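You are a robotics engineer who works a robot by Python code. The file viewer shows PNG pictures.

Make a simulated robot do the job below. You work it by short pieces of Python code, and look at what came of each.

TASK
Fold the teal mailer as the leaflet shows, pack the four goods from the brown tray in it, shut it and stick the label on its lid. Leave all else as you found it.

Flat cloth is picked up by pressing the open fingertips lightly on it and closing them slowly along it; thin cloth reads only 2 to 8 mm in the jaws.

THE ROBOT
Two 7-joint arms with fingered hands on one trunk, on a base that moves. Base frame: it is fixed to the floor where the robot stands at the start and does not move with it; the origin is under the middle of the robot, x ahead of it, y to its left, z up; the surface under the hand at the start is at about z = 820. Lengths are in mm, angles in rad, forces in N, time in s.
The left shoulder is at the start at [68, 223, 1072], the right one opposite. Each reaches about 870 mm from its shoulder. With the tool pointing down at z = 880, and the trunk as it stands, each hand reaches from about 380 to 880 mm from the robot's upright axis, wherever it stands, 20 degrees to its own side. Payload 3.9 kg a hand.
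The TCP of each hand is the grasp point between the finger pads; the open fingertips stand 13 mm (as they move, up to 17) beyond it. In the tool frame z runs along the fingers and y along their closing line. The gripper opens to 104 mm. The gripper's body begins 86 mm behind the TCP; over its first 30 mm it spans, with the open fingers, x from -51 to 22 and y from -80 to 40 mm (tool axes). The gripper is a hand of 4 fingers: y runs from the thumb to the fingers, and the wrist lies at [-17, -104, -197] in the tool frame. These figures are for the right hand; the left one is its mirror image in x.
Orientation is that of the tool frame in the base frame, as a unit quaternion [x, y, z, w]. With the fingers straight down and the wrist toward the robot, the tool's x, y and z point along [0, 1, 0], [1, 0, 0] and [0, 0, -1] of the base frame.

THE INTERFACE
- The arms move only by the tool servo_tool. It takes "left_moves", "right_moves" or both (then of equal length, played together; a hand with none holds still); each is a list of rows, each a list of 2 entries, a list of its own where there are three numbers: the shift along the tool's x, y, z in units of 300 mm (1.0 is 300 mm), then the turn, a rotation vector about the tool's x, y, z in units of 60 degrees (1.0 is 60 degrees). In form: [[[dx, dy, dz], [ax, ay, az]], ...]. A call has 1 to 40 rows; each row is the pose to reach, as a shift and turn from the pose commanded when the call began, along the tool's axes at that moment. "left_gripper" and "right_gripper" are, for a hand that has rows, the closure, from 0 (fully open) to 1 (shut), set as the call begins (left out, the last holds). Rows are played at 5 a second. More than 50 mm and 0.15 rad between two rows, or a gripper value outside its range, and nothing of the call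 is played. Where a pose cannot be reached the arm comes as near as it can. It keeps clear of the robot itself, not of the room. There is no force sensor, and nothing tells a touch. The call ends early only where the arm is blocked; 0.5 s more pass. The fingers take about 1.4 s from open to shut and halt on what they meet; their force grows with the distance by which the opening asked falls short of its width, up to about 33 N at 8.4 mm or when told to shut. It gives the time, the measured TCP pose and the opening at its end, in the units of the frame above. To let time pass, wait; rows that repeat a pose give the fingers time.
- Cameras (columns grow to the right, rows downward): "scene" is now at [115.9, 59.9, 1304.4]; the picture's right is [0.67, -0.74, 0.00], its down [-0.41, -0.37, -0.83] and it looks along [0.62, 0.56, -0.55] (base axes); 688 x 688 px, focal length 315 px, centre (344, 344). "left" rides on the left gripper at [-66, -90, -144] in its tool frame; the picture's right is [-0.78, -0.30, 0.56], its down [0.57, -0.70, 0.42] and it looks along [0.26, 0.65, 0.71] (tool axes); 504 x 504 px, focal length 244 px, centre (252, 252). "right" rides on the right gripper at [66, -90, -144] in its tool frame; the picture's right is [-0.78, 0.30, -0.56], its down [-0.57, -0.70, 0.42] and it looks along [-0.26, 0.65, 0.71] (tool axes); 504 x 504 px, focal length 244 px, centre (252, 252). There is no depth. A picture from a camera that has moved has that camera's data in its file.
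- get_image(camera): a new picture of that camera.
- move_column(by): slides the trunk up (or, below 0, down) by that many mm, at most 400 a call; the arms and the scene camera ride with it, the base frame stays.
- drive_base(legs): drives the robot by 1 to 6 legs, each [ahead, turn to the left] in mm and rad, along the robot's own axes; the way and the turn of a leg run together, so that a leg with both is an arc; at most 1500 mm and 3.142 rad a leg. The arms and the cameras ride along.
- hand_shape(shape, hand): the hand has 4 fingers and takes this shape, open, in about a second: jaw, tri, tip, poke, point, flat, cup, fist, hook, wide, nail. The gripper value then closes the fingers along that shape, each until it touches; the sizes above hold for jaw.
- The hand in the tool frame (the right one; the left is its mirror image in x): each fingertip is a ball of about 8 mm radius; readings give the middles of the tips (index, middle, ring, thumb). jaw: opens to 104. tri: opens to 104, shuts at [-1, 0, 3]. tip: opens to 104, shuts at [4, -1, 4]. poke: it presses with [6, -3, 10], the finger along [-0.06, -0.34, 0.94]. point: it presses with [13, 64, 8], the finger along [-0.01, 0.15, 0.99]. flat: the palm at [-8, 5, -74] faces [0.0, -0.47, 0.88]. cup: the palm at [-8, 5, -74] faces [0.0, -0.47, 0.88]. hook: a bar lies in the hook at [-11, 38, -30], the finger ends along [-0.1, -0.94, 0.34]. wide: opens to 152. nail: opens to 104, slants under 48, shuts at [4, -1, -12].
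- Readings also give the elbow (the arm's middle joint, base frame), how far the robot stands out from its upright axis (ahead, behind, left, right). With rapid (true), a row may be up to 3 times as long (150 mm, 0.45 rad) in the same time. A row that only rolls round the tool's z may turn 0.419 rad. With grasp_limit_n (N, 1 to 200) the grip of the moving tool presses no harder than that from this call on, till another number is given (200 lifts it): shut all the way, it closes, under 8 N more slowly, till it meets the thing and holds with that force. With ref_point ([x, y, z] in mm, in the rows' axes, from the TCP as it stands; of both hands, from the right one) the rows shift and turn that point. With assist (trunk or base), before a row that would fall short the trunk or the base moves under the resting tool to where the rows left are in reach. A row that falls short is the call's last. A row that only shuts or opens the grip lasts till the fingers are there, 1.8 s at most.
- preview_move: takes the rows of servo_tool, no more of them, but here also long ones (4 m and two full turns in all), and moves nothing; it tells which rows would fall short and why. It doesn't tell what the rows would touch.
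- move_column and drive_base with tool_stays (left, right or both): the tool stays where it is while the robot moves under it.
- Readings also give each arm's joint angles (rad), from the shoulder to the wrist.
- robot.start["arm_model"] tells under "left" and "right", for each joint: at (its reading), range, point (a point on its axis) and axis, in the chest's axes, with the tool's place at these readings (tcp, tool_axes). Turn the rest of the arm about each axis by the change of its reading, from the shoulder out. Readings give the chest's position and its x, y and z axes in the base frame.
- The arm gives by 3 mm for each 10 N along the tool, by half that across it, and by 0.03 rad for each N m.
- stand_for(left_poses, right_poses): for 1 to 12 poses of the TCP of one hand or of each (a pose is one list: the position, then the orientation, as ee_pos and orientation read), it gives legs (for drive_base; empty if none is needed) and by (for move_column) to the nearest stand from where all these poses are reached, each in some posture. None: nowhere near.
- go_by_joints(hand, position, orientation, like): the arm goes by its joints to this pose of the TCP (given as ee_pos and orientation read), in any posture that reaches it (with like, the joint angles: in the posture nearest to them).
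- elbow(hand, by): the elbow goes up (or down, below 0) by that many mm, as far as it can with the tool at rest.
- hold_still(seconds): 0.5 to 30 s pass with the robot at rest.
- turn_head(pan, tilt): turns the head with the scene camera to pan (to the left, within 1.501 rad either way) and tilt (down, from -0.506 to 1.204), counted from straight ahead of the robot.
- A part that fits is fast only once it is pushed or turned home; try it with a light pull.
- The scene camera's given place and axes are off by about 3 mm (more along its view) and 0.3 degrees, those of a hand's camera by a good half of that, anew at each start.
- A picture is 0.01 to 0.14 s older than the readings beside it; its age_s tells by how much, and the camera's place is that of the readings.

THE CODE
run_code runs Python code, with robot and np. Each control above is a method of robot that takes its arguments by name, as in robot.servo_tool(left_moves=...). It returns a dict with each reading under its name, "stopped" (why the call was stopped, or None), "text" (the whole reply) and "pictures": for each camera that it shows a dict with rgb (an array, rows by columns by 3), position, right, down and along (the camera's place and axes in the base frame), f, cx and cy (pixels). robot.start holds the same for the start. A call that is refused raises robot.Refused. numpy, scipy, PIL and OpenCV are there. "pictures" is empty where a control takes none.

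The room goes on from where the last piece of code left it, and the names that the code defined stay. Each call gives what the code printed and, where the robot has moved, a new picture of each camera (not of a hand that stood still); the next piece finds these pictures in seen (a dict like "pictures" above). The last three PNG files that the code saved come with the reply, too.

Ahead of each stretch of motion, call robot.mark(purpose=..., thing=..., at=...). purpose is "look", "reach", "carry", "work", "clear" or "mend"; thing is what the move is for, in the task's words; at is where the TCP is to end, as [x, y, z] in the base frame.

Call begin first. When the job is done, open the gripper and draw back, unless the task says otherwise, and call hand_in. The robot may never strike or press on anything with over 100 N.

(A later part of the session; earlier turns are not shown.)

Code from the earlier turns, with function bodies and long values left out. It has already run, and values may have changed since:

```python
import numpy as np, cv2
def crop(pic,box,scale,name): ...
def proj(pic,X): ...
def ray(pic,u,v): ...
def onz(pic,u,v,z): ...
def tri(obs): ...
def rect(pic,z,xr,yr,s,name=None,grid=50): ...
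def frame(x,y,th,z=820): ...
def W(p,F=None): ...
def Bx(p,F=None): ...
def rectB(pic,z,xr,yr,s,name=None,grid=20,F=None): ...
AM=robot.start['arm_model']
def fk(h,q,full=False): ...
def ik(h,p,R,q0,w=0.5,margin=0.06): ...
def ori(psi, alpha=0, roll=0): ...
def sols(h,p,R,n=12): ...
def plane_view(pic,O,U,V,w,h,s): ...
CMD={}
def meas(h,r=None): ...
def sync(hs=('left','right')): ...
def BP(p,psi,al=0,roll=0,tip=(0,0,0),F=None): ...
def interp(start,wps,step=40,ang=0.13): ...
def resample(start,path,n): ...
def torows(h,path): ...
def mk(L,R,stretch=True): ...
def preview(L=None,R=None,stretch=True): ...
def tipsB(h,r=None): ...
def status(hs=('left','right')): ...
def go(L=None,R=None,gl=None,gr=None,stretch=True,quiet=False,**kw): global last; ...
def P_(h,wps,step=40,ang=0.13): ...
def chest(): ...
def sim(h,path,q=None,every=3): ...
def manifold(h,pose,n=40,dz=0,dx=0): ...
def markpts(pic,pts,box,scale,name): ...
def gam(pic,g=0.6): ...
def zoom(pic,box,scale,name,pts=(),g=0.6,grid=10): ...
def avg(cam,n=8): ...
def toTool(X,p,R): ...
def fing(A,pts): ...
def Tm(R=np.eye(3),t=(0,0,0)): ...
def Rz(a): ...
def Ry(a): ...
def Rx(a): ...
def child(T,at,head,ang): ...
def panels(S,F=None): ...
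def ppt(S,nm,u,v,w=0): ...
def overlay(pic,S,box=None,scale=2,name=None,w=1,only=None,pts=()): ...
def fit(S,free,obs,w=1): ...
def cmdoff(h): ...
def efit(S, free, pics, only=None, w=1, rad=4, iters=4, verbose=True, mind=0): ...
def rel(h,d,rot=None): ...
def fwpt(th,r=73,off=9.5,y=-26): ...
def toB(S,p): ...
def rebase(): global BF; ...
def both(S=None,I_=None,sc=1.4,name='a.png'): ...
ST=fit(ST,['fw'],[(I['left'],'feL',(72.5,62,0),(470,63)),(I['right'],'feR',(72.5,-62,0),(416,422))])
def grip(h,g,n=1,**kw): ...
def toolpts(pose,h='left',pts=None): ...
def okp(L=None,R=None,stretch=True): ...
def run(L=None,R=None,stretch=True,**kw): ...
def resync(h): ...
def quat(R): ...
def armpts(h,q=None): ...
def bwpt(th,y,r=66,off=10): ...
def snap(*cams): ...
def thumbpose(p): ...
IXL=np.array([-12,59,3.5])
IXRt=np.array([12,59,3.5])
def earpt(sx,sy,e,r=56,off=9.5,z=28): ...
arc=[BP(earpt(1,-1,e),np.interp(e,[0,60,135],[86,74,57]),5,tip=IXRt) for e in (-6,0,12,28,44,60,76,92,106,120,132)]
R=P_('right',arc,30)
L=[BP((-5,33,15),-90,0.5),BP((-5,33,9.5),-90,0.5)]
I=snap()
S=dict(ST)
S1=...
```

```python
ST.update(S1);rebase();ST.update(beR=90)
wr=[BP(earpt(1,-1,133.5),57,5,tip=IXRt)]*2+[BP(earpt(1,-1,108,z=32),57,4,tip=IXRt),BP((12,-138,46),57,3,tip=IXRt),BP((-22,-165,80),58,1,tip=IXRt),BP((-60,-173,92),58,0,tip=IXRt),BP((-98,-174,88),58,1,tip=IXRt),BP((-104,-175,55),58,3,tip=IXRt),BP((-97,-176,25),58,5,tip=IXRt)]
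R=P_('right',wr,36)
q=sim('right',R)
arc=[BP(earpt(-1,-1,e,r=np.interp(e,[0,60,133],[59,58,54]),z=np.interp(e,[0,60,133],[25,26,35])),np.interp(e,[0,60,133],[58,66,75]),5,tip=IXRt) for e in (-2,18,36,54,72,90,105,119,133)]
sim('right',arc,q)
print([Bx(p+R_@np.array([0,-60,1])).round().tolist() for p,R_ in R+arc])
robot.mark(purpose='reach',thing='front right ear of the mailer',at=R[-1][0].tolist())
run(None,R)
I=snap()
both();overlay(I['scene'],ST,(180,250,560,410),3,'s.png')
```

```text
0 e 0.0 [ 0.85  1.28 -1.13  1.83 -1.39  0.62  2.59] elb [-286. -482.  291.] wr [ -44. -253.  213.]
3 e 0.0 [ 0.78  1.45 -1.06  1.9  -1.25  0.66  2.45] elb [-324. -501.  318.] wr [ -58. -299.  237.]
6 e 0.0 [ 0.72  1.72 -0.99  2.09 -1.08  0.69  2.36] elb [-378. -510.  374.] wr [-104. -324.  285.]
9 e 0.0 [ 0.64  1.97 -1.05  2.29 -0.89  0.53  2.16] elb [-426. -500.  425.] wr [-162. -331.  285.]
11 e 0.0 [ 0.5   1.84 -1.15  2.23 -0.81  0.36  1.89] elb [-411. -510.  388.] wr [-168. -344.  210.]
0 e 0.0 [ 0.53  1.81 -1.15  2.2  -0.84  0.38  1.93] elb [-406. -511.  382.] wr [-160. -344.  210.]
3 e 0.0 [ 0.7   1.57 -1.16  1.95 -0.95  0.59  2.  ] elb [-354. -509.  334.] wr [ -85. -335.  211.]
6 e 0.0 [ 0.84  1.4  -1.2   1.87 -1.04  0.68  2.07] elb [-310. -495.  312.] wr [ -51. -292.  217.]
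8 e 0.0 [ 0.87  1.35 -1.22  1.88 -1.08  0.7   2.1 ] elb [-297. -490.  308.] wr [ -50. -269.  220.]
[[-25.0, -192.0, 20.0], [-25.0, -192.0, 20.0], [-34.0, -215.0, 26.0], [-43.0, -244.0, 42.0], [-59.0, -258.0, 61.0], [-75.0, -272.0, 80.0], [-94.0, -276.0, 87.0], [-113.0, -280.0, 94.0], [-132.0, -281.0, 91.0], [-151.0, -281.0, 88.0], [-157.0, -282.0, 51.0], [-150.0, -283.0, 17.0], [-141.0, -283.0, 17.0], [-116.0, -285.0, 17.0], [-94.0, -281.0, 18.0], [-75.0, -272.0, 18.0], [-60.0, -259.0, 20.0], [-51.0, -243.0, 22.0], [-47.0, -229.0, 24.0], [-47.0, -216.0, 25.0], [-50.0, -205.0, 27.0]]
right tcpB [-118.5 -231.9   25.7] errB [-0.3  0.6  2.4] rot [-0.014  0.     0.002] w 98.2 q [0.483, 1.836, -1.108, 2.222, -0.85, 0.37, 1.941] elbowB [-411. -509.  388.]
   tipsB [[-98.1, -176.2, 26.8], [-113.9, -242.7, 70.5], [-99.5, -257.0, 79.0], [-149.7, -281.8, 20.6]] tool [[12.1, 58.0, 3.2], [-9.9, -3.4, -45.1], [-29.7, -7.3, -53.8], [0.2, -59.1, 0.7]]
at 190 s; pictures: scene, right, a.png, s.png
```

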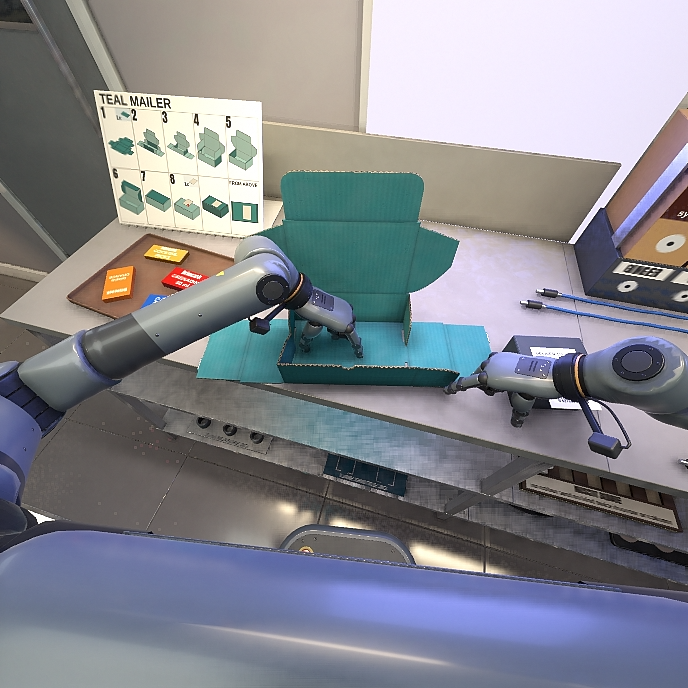

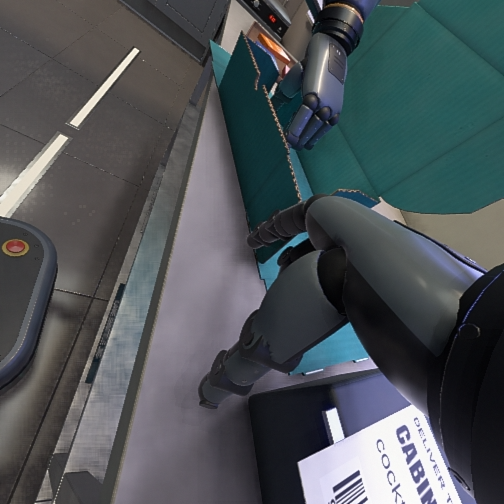

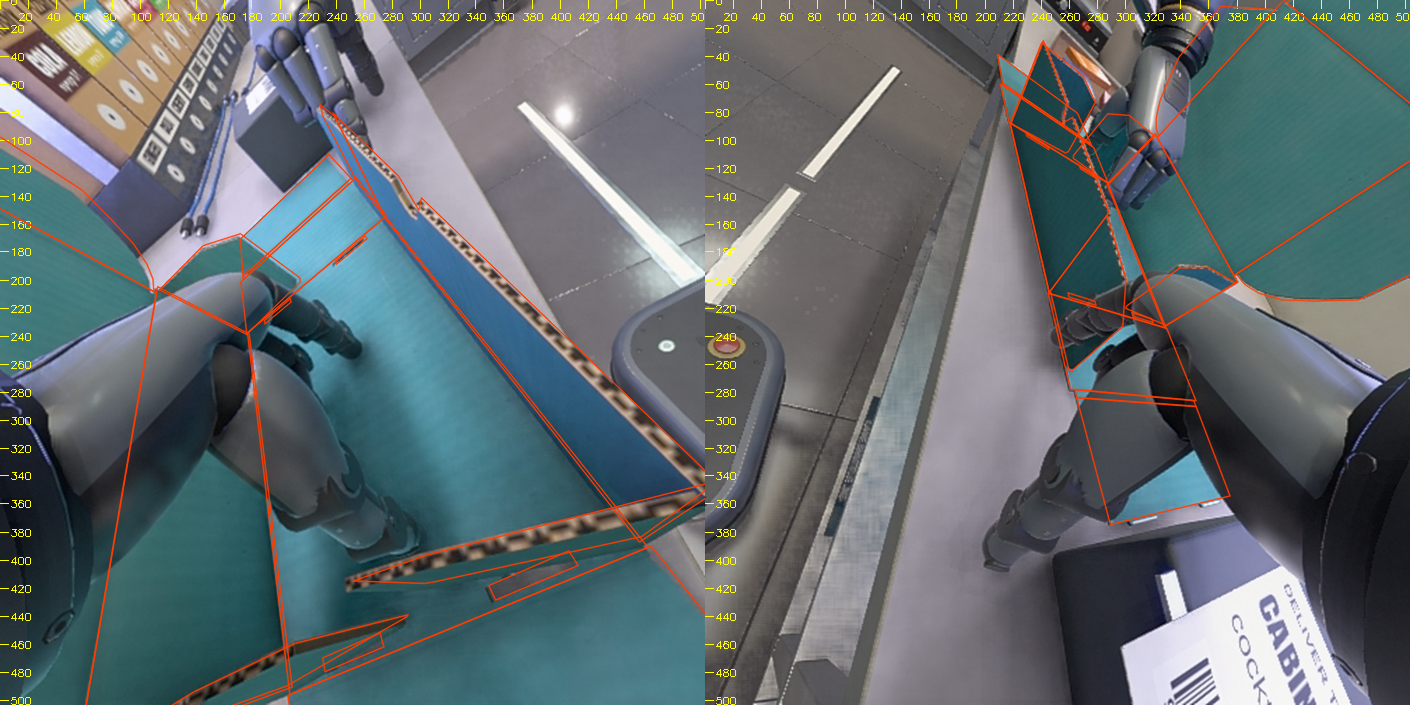

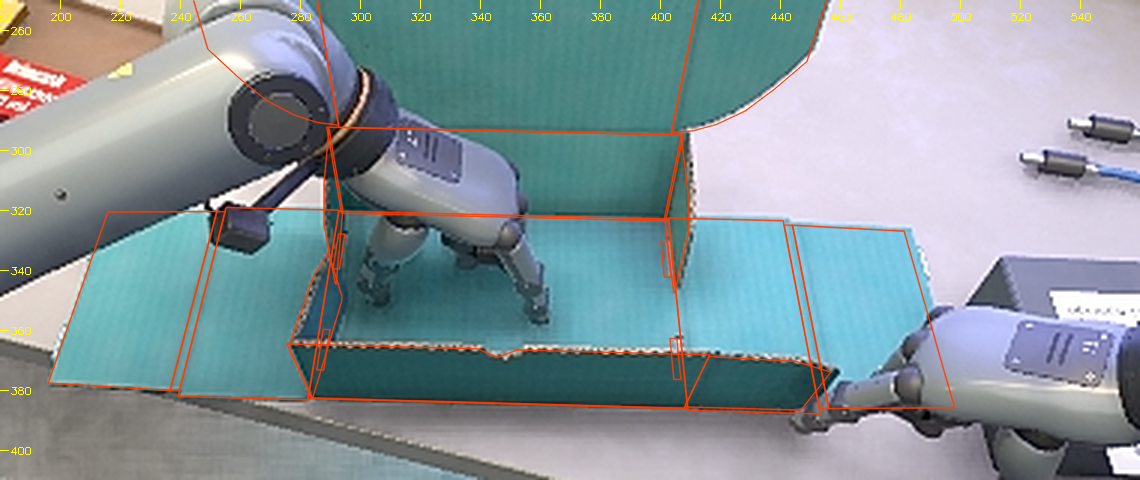

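```python
arc=[BP(earpt(-1,-1,e,r=np.interp(e,[0,60,133],[57,57,54]),z=np.interp(e,[0,60,133],[26,27,35])),np.interp(e,[0,25,60,133],[54,53,62,75]),5,tip=IXRt) for e in (-2,18,36,54,72,90,105,119,132)]
R=P_('right',arc,30)
print([Bx(p+R_@np.array([0,-60,1])).round().tolist() for p,R_ in R])
robot.mark(purpose='work',thing='front right ear of the mailer',at=R[-1][0].tolist())
run(None,R)
I=snap()
S=dict(ST);S.update(feR=133)
both(S);overlay(I['scene'],S,(180,250,560,410),3,'s.png')
```

```text
[[-149.0, -277.0, 18.0], [-130.0, -277.0, 18.0], [-108.0, -274.0, 19.0], [-85.0, -268.0, 19.0], [-67.0, -256.0, 20.0], [-56.0, -241.0, 22.0], [-51.0, -228.0, 24.0], [-49.0, -216.0, 26.0], [-50.0, -206.0, 27.0]]
right tcpB [ -35.6 -149.7   35.1] errB [-1.3 -1.1  1.9] rot [-0.015  0.    -0.003] w 96.8 q [0.817, 1.34, -1.133, 1.878, -1.14, 0.744, 2.143] elbowB [-299. -490.  299.]
   tipsB [[-33.9, -100.6, 33.1], [-28.0, -158.6, 79.9], [-10.1, -168.2, 88.3], [-51.4, -206.4, 30.1]] tool [[11.3, 47.5, 5.4], [-9.9, -3.4, -45.1], [-29.7, -7.3, -53.8], [0.2, -59.1, 0.7]]
at 193 s; pictures: scene, right, a.png, s.png
```

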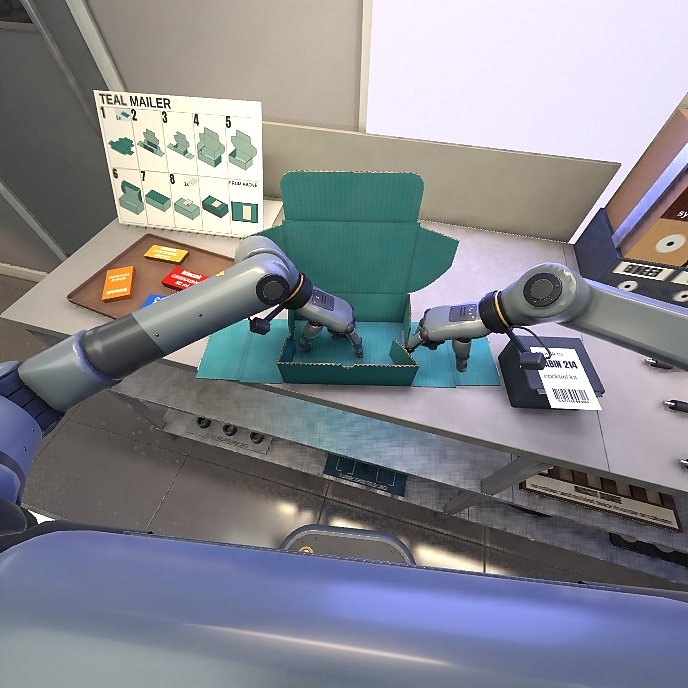

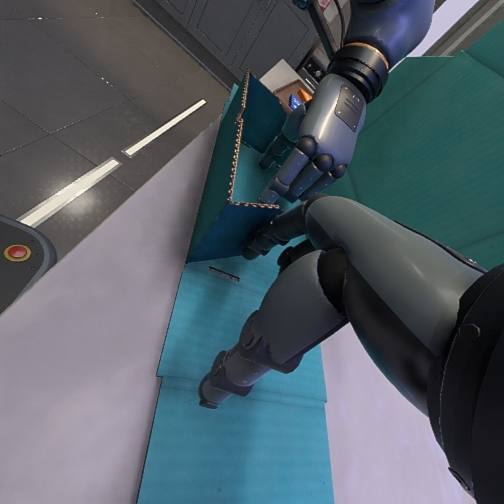

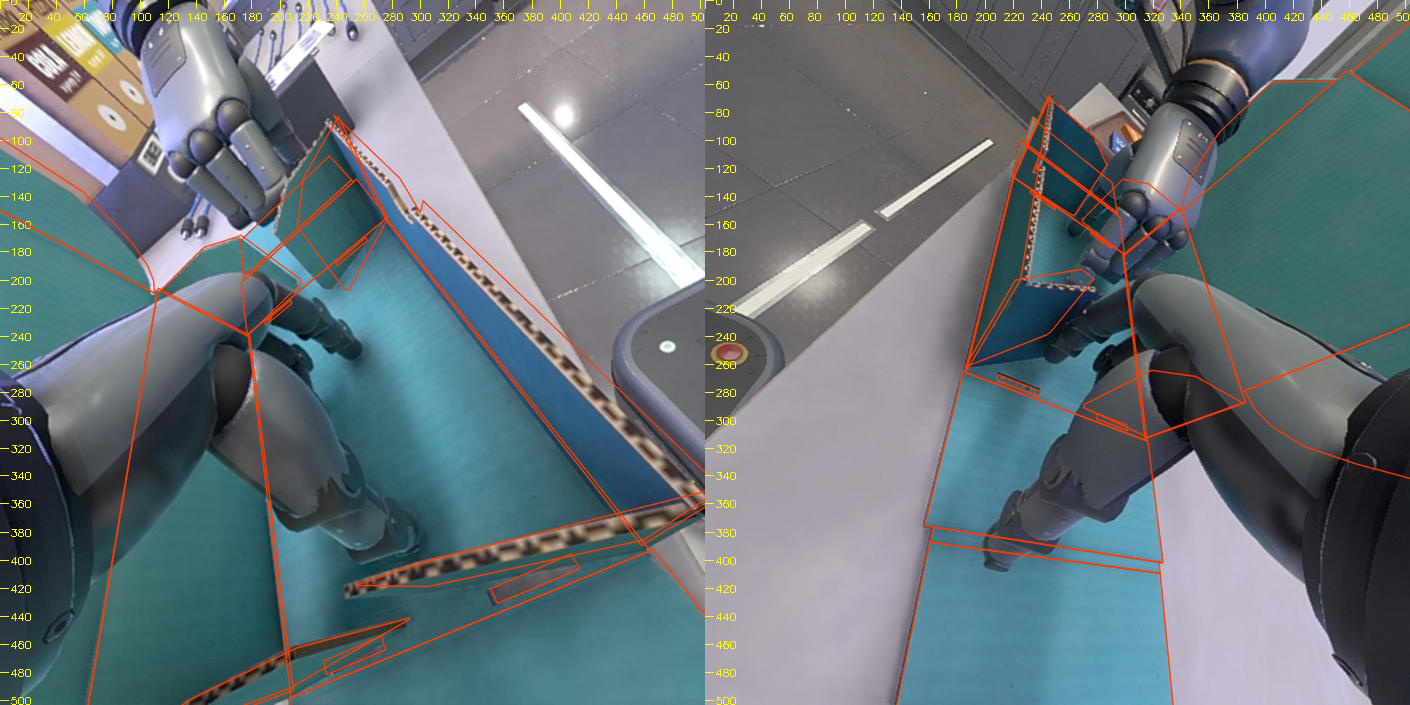

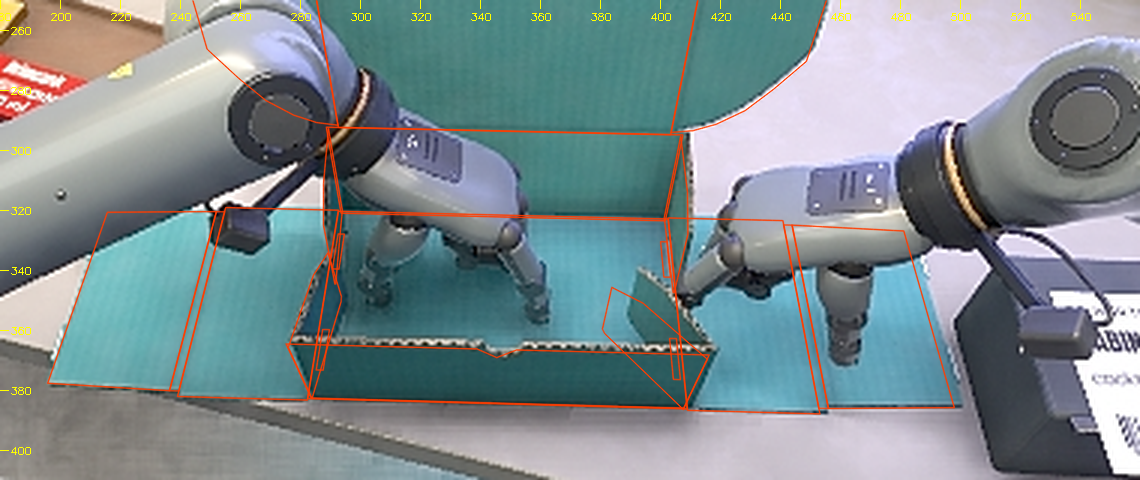

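```python
zoom(I['left'],(170,70,300,220),6,'z.png',g=0.6)
print(panels(S)['feR'][1])
S=fit(S,['feR','fw'],[(I['scene'],'feR',(72.5,-62,0),(392.5,339.5)),(I['scene'],'feR',(0,-80,0),(417.5,366)),(I['right'],'feR',(72.5,-62,0),(278.5,206)),(I['right'],'feR',(0,-80,0),(230,203)),(I['left'],'feR',(72.5,-62),(196.5,168)),(I['left'],'feR',(0,-80,0),(235,87))])
status(['right'])
```

```text
[(0, -2), (70, -2), (72.5, -5), (72.5, -62), (49, -75.5), (0, -79)]
{'feR': np.float64(126.4), 'fw': np.float64(86.0)} res [-5.1, 2.6, -1.6, 0.7, 6.3, 5.3, -0.7, -0.2, 8.1, -1.1, 0.7, -1.4]
right tcpB [ -35.6 -149.7   35.1] errB [-1.3 -1.1  1.9] rot [-0.015  0.    -0.003] w 96.8 q [0.817, 1.34, -1.133, 1.878, -1.14, 0.744, 2.143] elbowB [-299. -490.  299.]
   tipsB [[-33.9, -100.6, 33.1], [-28.0, -158.6, 79.9], [-10.1, -168.2, 88.3], [-51.4, -206.4, 30.1]] tool [[11.3, 47.5, 5.4], [-9.9, -3.4, -45.1], [-29.7, -7.3, -53.8], [0.2, -59.1, 0.7]]
at 193 s; pictures: z.png
```

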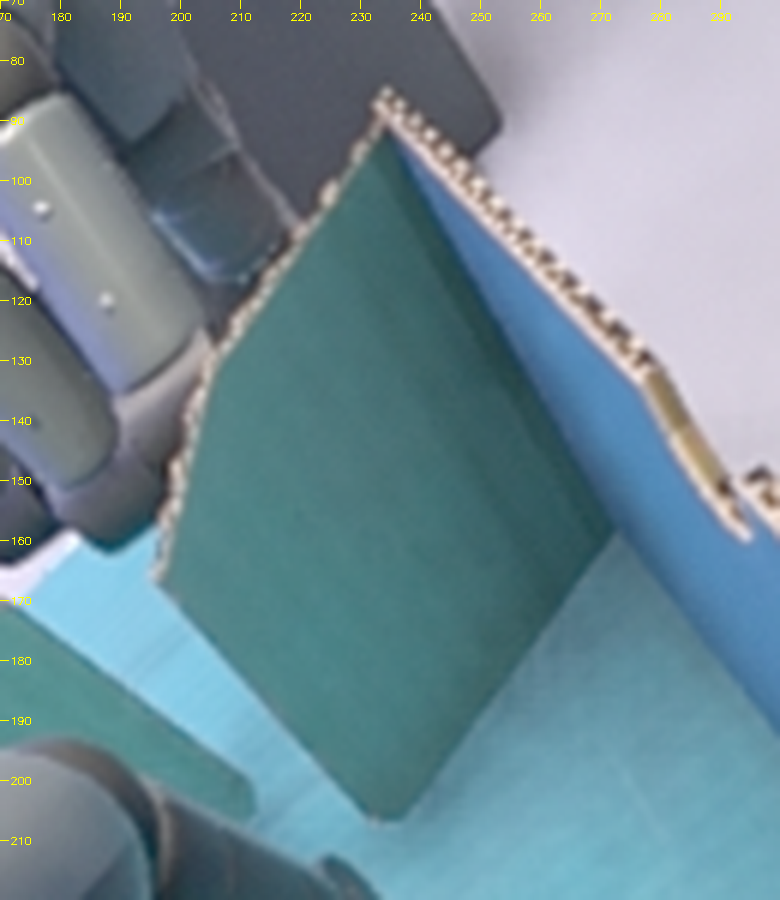

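```python
S=fit(S,['feR','fw'],[(I['scene'],'feR',(72.5,-62,0),(392.5,339.5)),(I['scene'],'feR',(0,-80,0),(417.5,366)),(I['right'],'feR',(0,-80,0),(230,203)),(I['left'],'feR',(72.5,-62,0),(196.5,167)),(I['left'],'feR',(72.5,-5,0),(232,206.5)),(I['left'],'feR',(0,-80,0),(234,87))])
```

```text
{'feR': np.float64(116.2), 'fw': np.float64(86.7)} res [0.7, -0.5, -1.6, 0.2, 0.6, 0.4, -0.4, -0.1, 1.3, -0.2, 0.9, -0.7]
at 193 s; pictures: none, as the robot has not moved
```

```python
RGL=np.array([35,60,0.]);MDL=np.array([11,60,4.]);THJ=np.array([0,-60,1.])
p0=Bx(CMD['right'][0]+CMD['right'][1]@IXRt);print(p0)
wr=[BP(p0+(-2.5,8,1),75,5,tip=IXRt),BP(p0+(-7,16,2),75,5,tip=IXRt),BP(p0+(-7,16,2),75,5,tip=IXRt),BP((-27,-108,36),77,5,tip=IXRt),BP((-24,-138,52),82,3,tip=IXRt),BP((-21,-128,88),86,1,tip=IXRt),BP((-19,-60,94),90,0,tip=IXRt),BP((-17,15,88),90,0,tip=IXRt),BP((-17,23,55),90,1,tip=IXRt),BP((-17,23,21),90,1,tip=IXRt)]
R=P_('right',wr,34)
resync('left')
wl=[BP((-17,-22,50),-90,0,tip=IXL),BP((-17,-5,92),-90,0,tip=IXL),BP((-28,130,108),-89,8,tip=IXL),BP((-85,250,85),-87,30,tip=IXL),BP((-92,292,8),-85,54,tip=RGL)]
L=[CMD['left']]*4+P_('left',wl,40)
print(len(L),len(R))
q=sim('left',L);sim('right',R)
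print(toolpts(L[-1],'left',dict(cam=(66,-90,-144),wrist=(-17,-104,-197),palm=(-8,5,-74),ulnar=(-51,10,-80),thumb=(0,-60,1))),{k:Bx(v).round() for k,v in armpts('left',q).items()})
print(okp(L,R,False))
```

```text
[-30.48289847 -88.39932458  34.89041096]
20 18
0 e 0.0 [ 0.58  0.89 -0.74  2.06  1.38 -1.15 -0.52] elb [-221.  402.  181.] wr [ 13. 139. 204.]
3 e 0.0 [ 0.58  0.89 -0.74  2.06  1.38 -1.15 -0.52] elb [-221.  402.  181.] wr [ 13. 139. 204.]
6 e 0.0 [ 0.64  0.96 -0.63  2.14  1.49 -1.25 -0.46] elb [-213.  415.  208.] wr [ 12. 150. 271.]
9 e 0.0 [ 0.44  1.14 -0.36  2.18  1.73 -1.26 -0.64] elb [-264.  459.  227.] wr [  5. 240. 288.]
12 e 0.0 [ 0.02  1.2   0.05  2.11  2.01 -1.31 -0.98] elb [-348.  486.  222.] wr [-19. 365. 259.]
15 e 0.0 [-0.28  1.02  0.34  1.89  2.23 -1.51 -1.35] elb [-420.  472.  184.] wr [-69. 493. 177.]
18 e 0.0 [-0.31  0.81  0.3   1.59  2.34 -1.7  -1.64] elb [-439.  437.  137.] wr [-117.  535.   38.]
19 e 0.0 [-0.28  0.75  0.28  1.45  2.36 -1.79 -1.72] elb [-435.  425.  123.] wr [-132.  545.   -9.]
0 e 0.0 [ 0.82  1.33 -1.14  1.88 -1.14  0.73  2.15] elb [-298. -489.  296.] wr [ -52. -262.  221.]
3 e 0.0 [ 0.8   1.34 -1.12  1.87 -1.11  0.76  2.1 ] elb [-301. -490.  297.] wr [ -48. -272.  221.]
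6 e 0.0 [ 0.81  1.37 -1.07  1.76 -1.    0.94  1.9 ] elb [-306. -493.  306.] wr [ -20. -314.  243.]
9 e 0.0 [ 0.97  1.29 -1.08  1.74 -1.05  1.06  1.99] elb [-273. -478.  313.] wr [   1. -272.  288.]
12 e 0.0 [ 1.08  1.11 -1.14  1.7  -1.15  1.05  2.13] elb [-227. -446.  304.] wr [  11. -198.  292.]
15 e 0.0 [ 1.12  0.96 -1.2   1.65 -1.22  0.99  2.22] elb [-199. -416.  289.] wr [  12. -146.  270.]
17 e 0.0 [ 1.05  0.91 -1.24  1.6  -1.25  0.92  2.16] elb [-200. -409.  264.] wr [  12. -144.  218.]
{'cam': [-210.0, 487.0, -29.0], 'wrist': [-132.0, 545.0, -9.0], 'palm': [-127.0, 381.0, 7.0], 'ulnar': [-84.0, 387.0, 15.0], 'thumb': [-133.0, 358.0, -90.0]} {'elbow': array([-435.,  425.,  123.]), 'j5': array([-342.,  477.,   86.]), 'foot': array([-123.,  547.,   51.]), 'wrist': array([-132.,  545.,   -9.]), 'j6': array([-132.,  545.,   -9.]), 'j7': array([-128.,  490.,   -9.])}
True
at 196 s; pictures: scene
```

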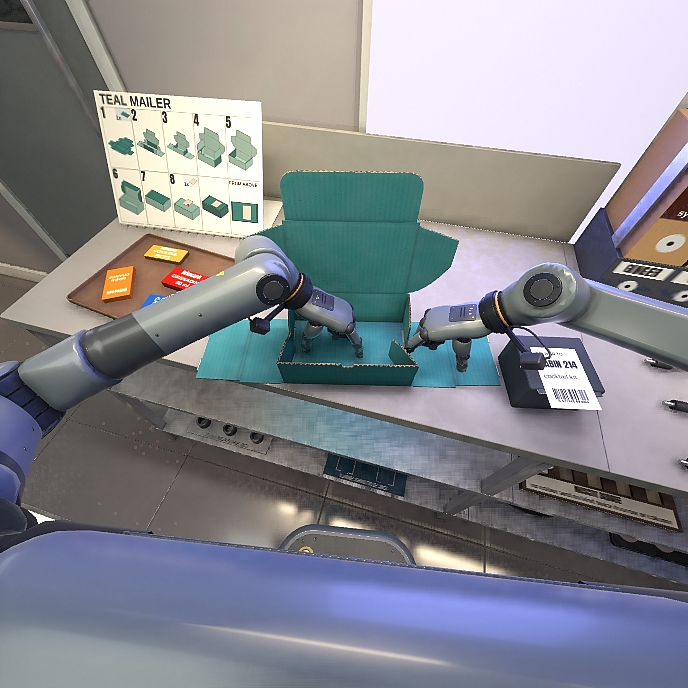

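```python
I=snap()
overlay(I['left'],S,(170,70,300,220),5,'z.png',only=['feR','fw'])
print(cmdoff('right'))
```

```text
[[ 0.87356823  2.45803871 -0.10322278]
 [ 2.19509917  0.91598947 -0.87439277]
 [ 2.07176405  1.65850045 -0.34649993]
 [ 0.99335505 -0.30966654 -1.12983424]]
at 198 s; pictures: scene, z.png
```

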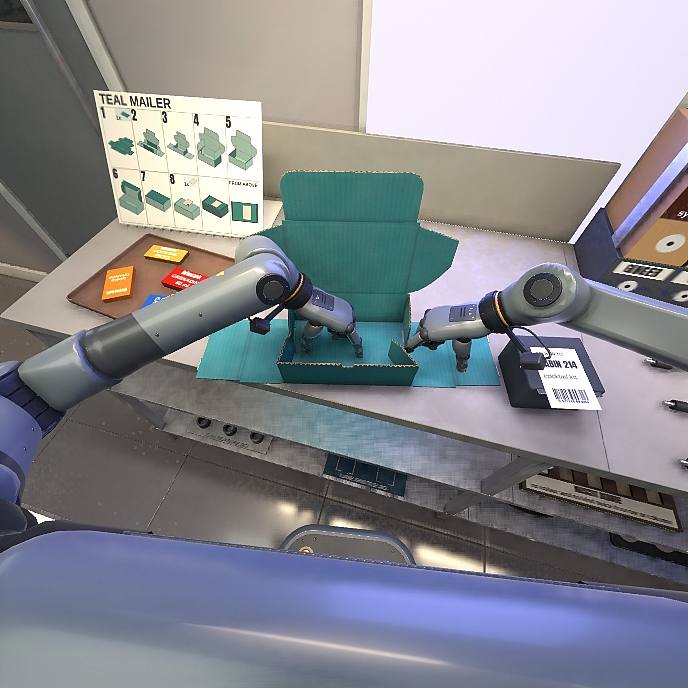

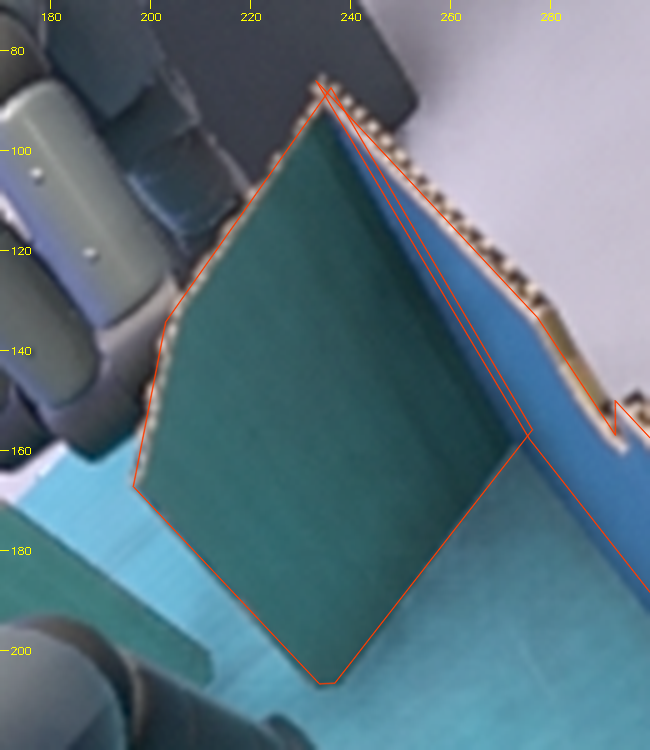

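```python
robot.mark(purpose='work',thing='front right ear of the mailer',at=R[1][0].tolist())
go(None,R[:2])
I=snap()
S.update(feR=134,fw=84)
overlay(I['left'],S,(170,70,300,220),5,'z.png',only=['feR','fw'])
```

```text
right tcpB [ -41.9 -133.1   36.1] errB [-0.7 -0.5  0.9] rot [-0.012 -0.001  0.   ] w 96.8 q [0.841, 1.321, -1.148, 1.904, -1.182, 0.73, 2.204] elbowB [-294. -486.  296.]
   tipsB [[-40.4, -84.0, 34.3], [-34.2, -142.2, 80.8], [-16.3, -151.7, 89.3], [-57.3, -189.9, 30.9]] tool [[11.3, 47.5, 5.4], [-9.9, -3.4, -45.1], [-29.7, -7.3, -53.8], [0.2, -59.1, 0.7]]
at 200 s; pictures: scene, right, z.png
```

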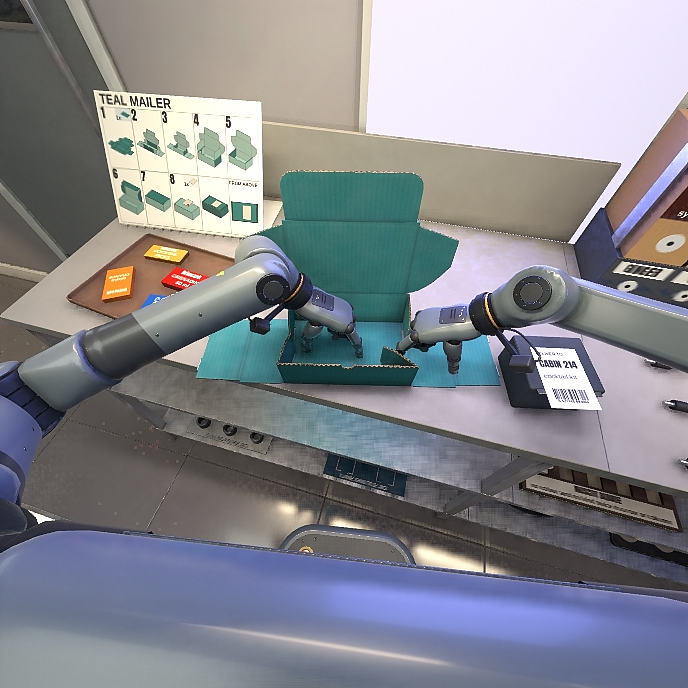

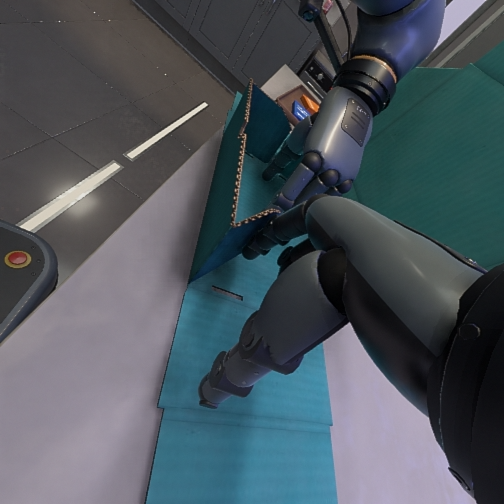

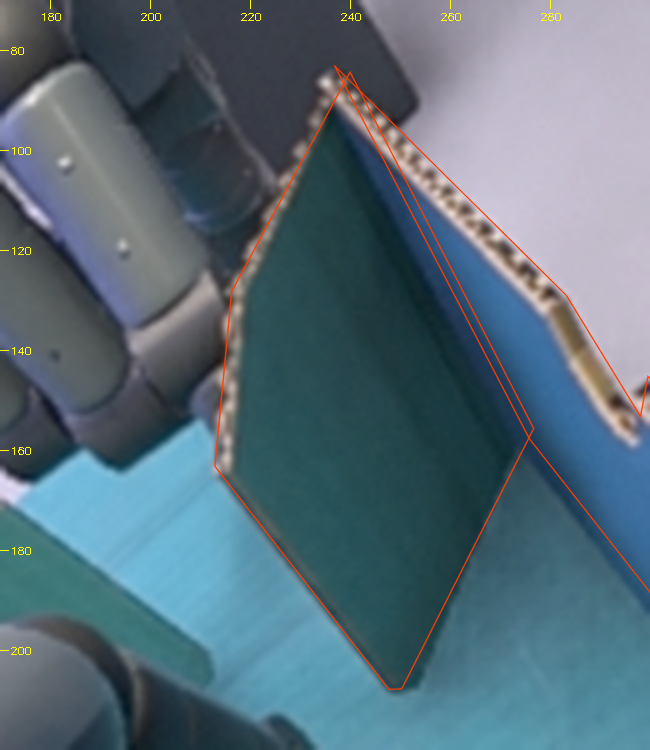

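```python
R=P_('right',wr[3:],34)
wl[-1]=BP((-92,292,8),-85,52,tip=RGL)
L=[CMD['left']]*2+P_('left',wl,40)
robot.mark(purpose='reach',thing='left side wall of the mailer',at=L[-1][0].tolist())
go(L,R,stretch=False)
last=robot.hand_shape(shape='jaw',hand='left')
ST.update(feR=91,fw=84)
I=snap()
both();overlay(I['scene'],ST,(100,250,520,450),2.6,'s.png')
status()
```

```text
left tcpB [-128.6  324.8  -35.6] errB [ 1.5 -0.9  3.7] rot [ 0.012 -0.     0.002] w 92.0 q [-0.312, 0.843, 0.232, 1.494, 2.416, -1.716, -1.747] elbowB [-437.  443.  143.]
   tipsB [[-137.4, 285.2, 7.9], [-120.6, 362.6, -9.9], [-102.9, 373.9, -7.7], [-131.4, 361.1, -82.8]] tool [[-12.3, 58.1, 3.0], [11.3, -3.0, -44.9], [30.0, -7.4, -53.8], [0.4, -59.6, 1.1]]
right tcpB [ -4.3 -34.5  23.2] errB [ 0.7  1.6 -0.3] rot [-0.013  0.004 -0.001] w 95.0 q [1.065, 0.908, -1.253, 1.595, -1.253, 0.918, 2.164] elbowB [-197. -406.  268.]
   tipsB [[-15.8, 21.5, 19.6], [5.8, -38.1, 68.2], [25.6, -42.1, 76.9], [-4.5, -93.6, 22.2]] tool [[11.6, 56.0, 3.9], [-9.9, -3.4, -45.1], [-29.7, -7.3, -53.8], [0.2, -59.1, 0.7]]
left tcpB [-128.6  324.7  -35.5] errB [ 1.5 -1.   3.8] rot [ 0.012 -0.     0.002] w 95.5 q [-0.312, 0.843, 0.232, 1.494, 2.416, -1.714, -1.747] elbowB [-437.  443.  143.]
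   tipsB [[-137.0, 284.8, 8.3], [-114.2, 288.7, 6.3], [-91.7, 292.8, 5.1], [-131.4, 361.0, -82.7]] tool [[-11.9, 58.6, 3.1], [11.2, 55.8, 2.9], [33.9, 53.6, 2.0], [0.4, -59.6, 1.1]]
right tcpB [ -4.3 -34.6  23.2] errB [ 0.7  1.5 -0.3] rot [-0.013  0.004 -0.001] w 95.0 q [1.065, 0.906, -1.253, 1.595, -1.253, 0.918, 2.164] elbowB [-197. -406.  268.]
   tipsB [[-15.8, 21.4, 19.6], [5.8, -38.2, 68.2], [25.6, -42.2, 76.9], [-4.6, -93.7, 22.2]] tool [[11.6, 56.0, 3.9], [-9.9, -3.4, -45.1], [-29.7, -7.3, -53.8], [0.2, -59.1, 0.7]]
at 205 s; pictures: scene, right, left, a.png, s.png
```

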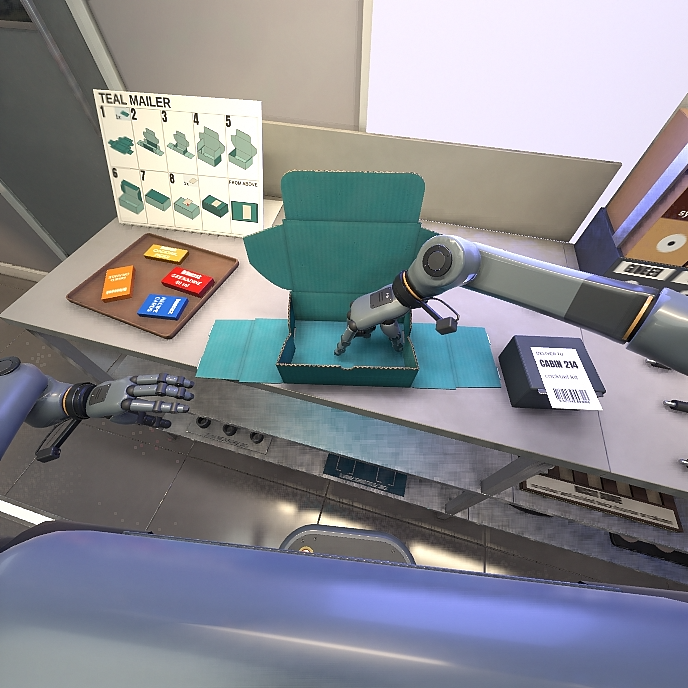

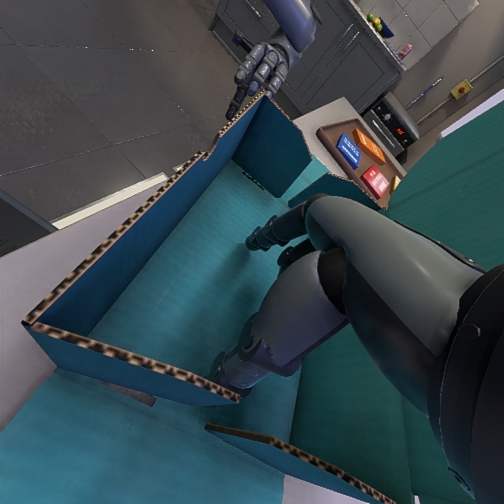

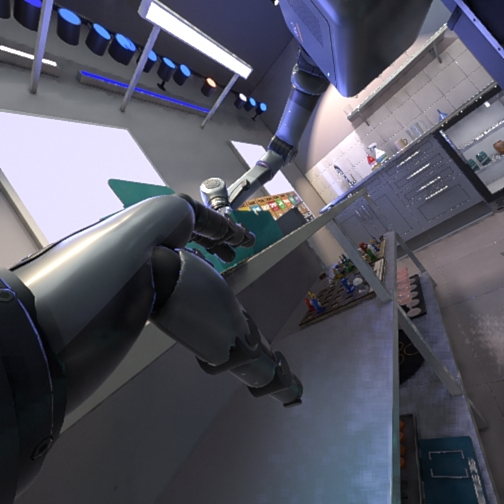

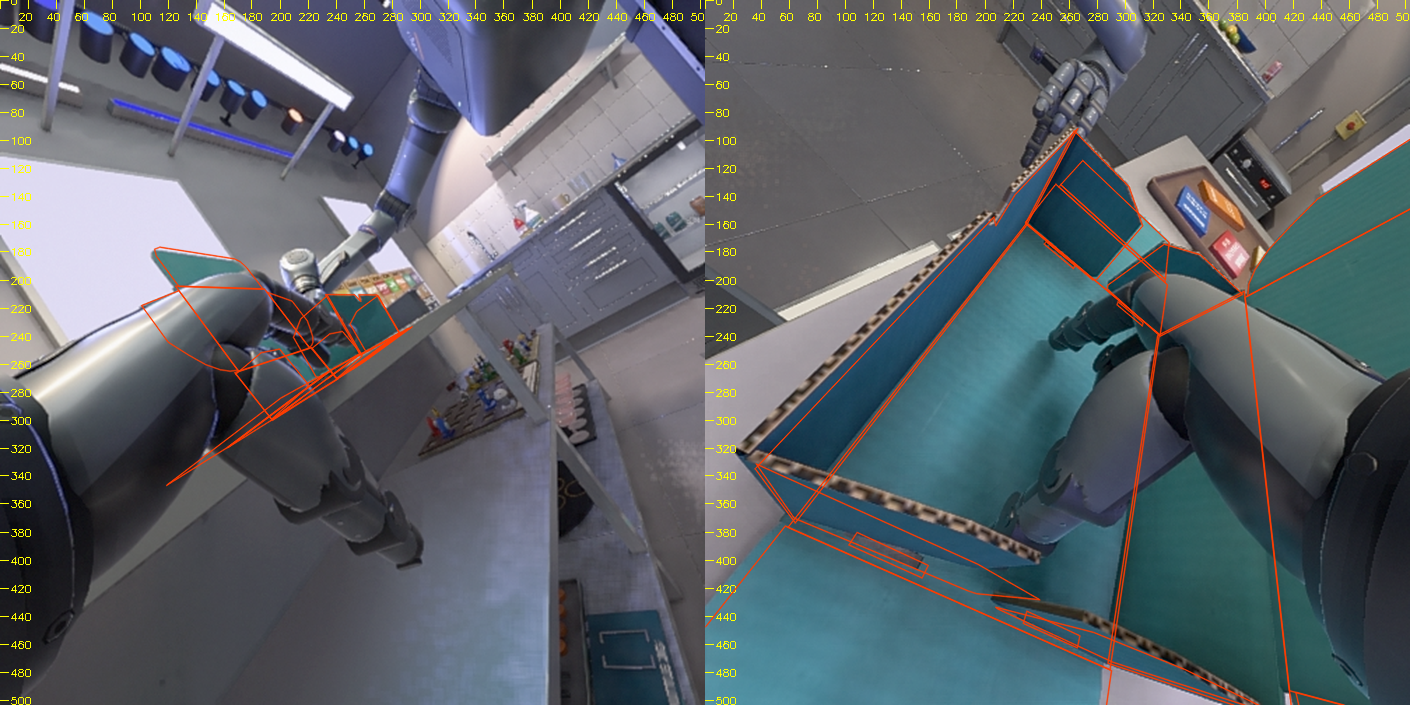

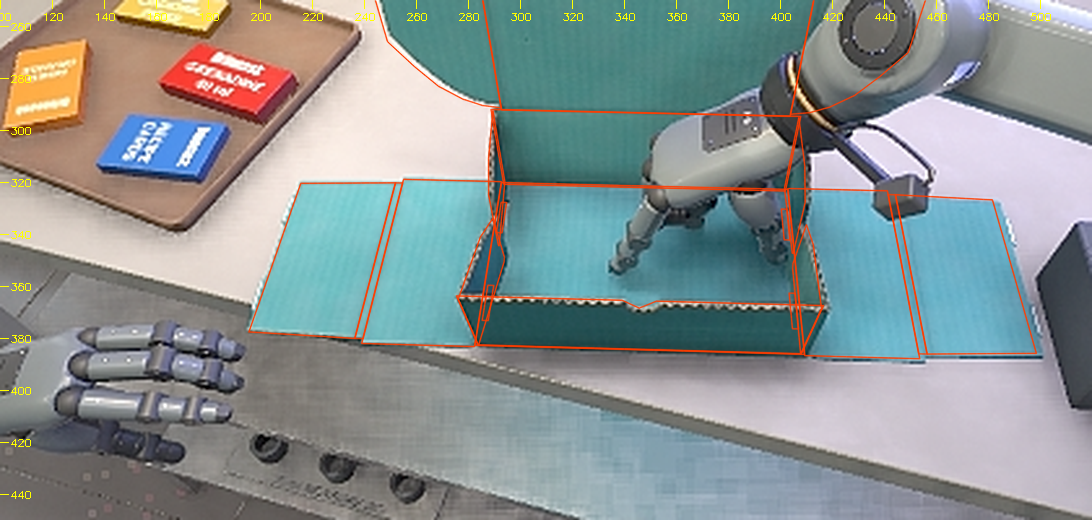

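```python
sync(('left','right'))
zoom(I['scene'],(150,345,270,405),9,'z.png')
S1=efit(ST,['x','y','th'],[I['scene']],only=['sL','sR','s2L','s2R'],rad=3)
E1=Bx(onz(I['scene'],160,357.5,820));E2=Bx(onz(I['scene'],330,400,820));print(E1,E2)
E1w,E2w=W(E1),W(E2)
HP={'rtip':(35,58,1,8.5),'rDIP':(34,62,-18,9),'rPIP':(36,58,-42,10),'rMCP':(40,35,-78,11),'hypo':(36,-20,-110,15),'wrist':(17,-104,-197,42),'ttip':(0,-60,1,9),'tIP':(0,-58,-30,12),'then':(0,-48,-70,20),'cam':(-66,-90,-144,24),'mtip':(11,60,4,8.5),'itip':(-12,59,3,8.5)}
def tabclear(pose,h='left',pts=HP):
    e=(E1w-E2w)[:2];e/=np.linalg.norm(e);n=np.array([e[1],-e[0]])
    out={}
    for k,v in pts.items():
        t=np.array(v[:3],float)*([1,1,1] if h=='left' else [-1,1,1]);p=pose[0]+pose[1]@t
        d=-(p[:2]-E2w[:2])@n;z=p[2]-820
        dz=max(z,0) if z>-40 else -40-z
        out[k]=(np.hypot(max(d,0),dz) if (d>0 or dz>0) else max(d,-abs(z)))-v[3]
    k=min(out,key=out.get);return k,round(out[k],1)
def side(th0,curl,r=55,off=9):
    a=np.radians([th0,th0+curl/2,th0+curl]);u=lambda t:np.array([np.cos(t),np.sin(t)])
    P=np.array([119.5,1])+82.5*u(a[0])+6*u(a[1])+r*u(a[2]);return P+off*np.array([np.sin(a[2]),-np.cos(a[2])])
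RGL=np.array([35,58,1.])
st1=[((-84,276,-27),-85,52),((-65,272,-30),-85,52),((-65,271,-8),-85,51),((-62,266,15),-86,49),((-50,258,35),-88,46),((-35,247,56),-92,43),((-18,236,80),-94,42),((0,220,100),-93,42),((18,189,120),-91,44)]
for p,ps,al in st1: print(p,tabclear(BP(p,ps,al,tip=RGL)),Bx(BP(p,ps,al,tip=RGL)[0]+BP(p,ps,al)[1]@THJ).round())
```

```text
{'x': -1.6, 'y': 0.8, 'th': -0.5} n 56 med 0.29
[-26.73148    373.30248554   0.        ] [-108.9883069    27.72631885    0.        ]
(-84, 276, -27) ('rtip', np.float64(24.7)) [-125.  345. -120.]
(-65, 272, -30) ('rtip', np.float64(5.3)) [-106.  341. -123.]
(-65, 271, -8) ('rtip', np.float64(5.0)) [-106.  342. -100.]
(-62, 266, 15) ('rtip', np.float64(9.2)) [-102.  341.  -74.]
(-50, 258, 35) ('rtip', np.float64(26.5)) [-88. 339. -50.]
(-35, 247, 56) ('ttip', np.float64(21.1)) [-67. 334. -24.]
(-18, 236, 80) ('ttip', np.float64(-0.4)) [-47. 326.   1.]
(0, 220, 100) ('ttip', np.float64(12.0)) [-30. 309.  21.]
(18, 189, 120) ('ttip', np.float64(29.0)) [-16. 274.  38.]
at 205 s; pictures: z.png
```

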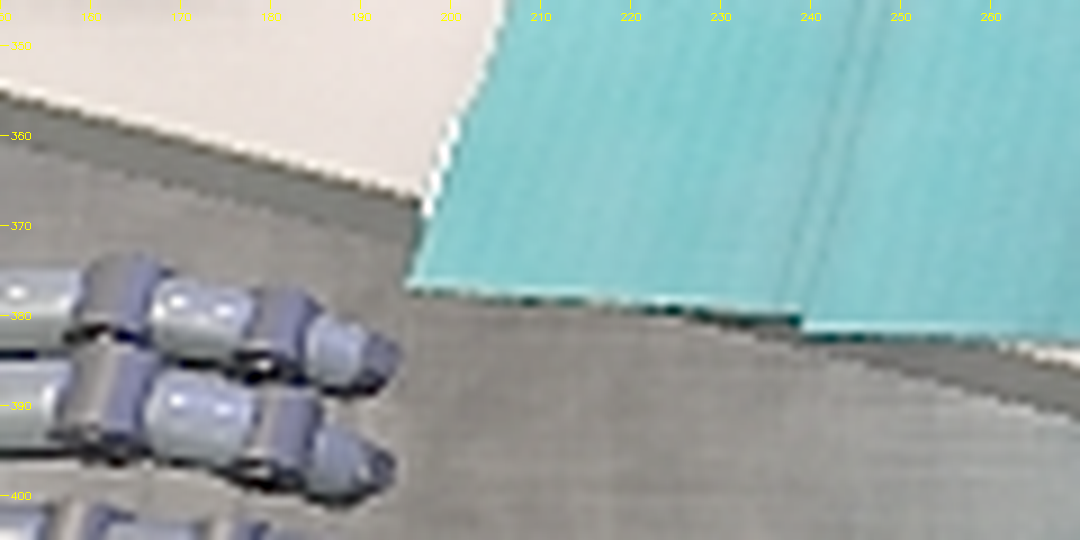

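```python
ST.update(x=-0.8,y=0.4,th=-0.3)
L=P_('left',[BP((-88,280,-24),-85,52,tip=RGL),BP((-78,273,-33),-85,52,tip=RGL),BP((-64,272,-33),-85,52,tip=RGL),BP((-64,271,-8),-85,51,tip=RGL),BP((-61,266,15),-86,49,tip=RGL)],22)
R=[BP((-5,-36,15),90,0.5),BP((-5,-36,10),90,0.5)]
robot.mark(purpose='work',thing='left side wall of the mailer',at=L[-1][0].tolist())
run(L,R,stretch=False)
I=snap()
S=dict(ST);S.update(sL=10,s1L=4.6,s2L=4.6)
both(S);overlay(I['scene'],S,(130,280,330,440),5,'s.png')
```

```text
left tcpB [-99.4 303.6 -28.1] errB [-0.7  1.3  0. ] rot [-0.002 -0.002  0.   ] w 97.2 q [-0.239, 0.845, 0.19, 1.531, 2.367, -1.653, -1.688] elbowB [-417.  442.  137.]
   tipsB [[-108.5, 262.2, 14.2], [-85.6, 262.5, 14.7], [-61.3, 266.6, 15.8], [-101.6, 341.7, -73.9]] tool [[-11.9, 58.6, 3.1], [10.9, 59.8, 3.7], [35.5, 59.0, 1.2], [0.4, -59.6, 1.1]]
right tcpB [ -5.4 -37.3  11.1] errB [-0.4 -1.3  1.1] rot [ 0.001  0.001 -0.001] w 92.2 q [1.042, 0.902, -1.258, 1.588, -1.257, 0.901, 2.145] elbowB [-200. -406.  264.]
   tipsB [[-17.4, 20.3, 8.3], [4.5, -41.2, 56.2], [24.3, -45.2, 64.8], [-5.7, -96.4, 9.8]] tool [[12.0, 57.6, 3.4], [-9.9, -3.4, -45.1], [-29.7, -7.3, -53.8], [0.2, -59.1, 0.7]]
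at 208 s; pictures: scene, right, left, a.png, s.png
```

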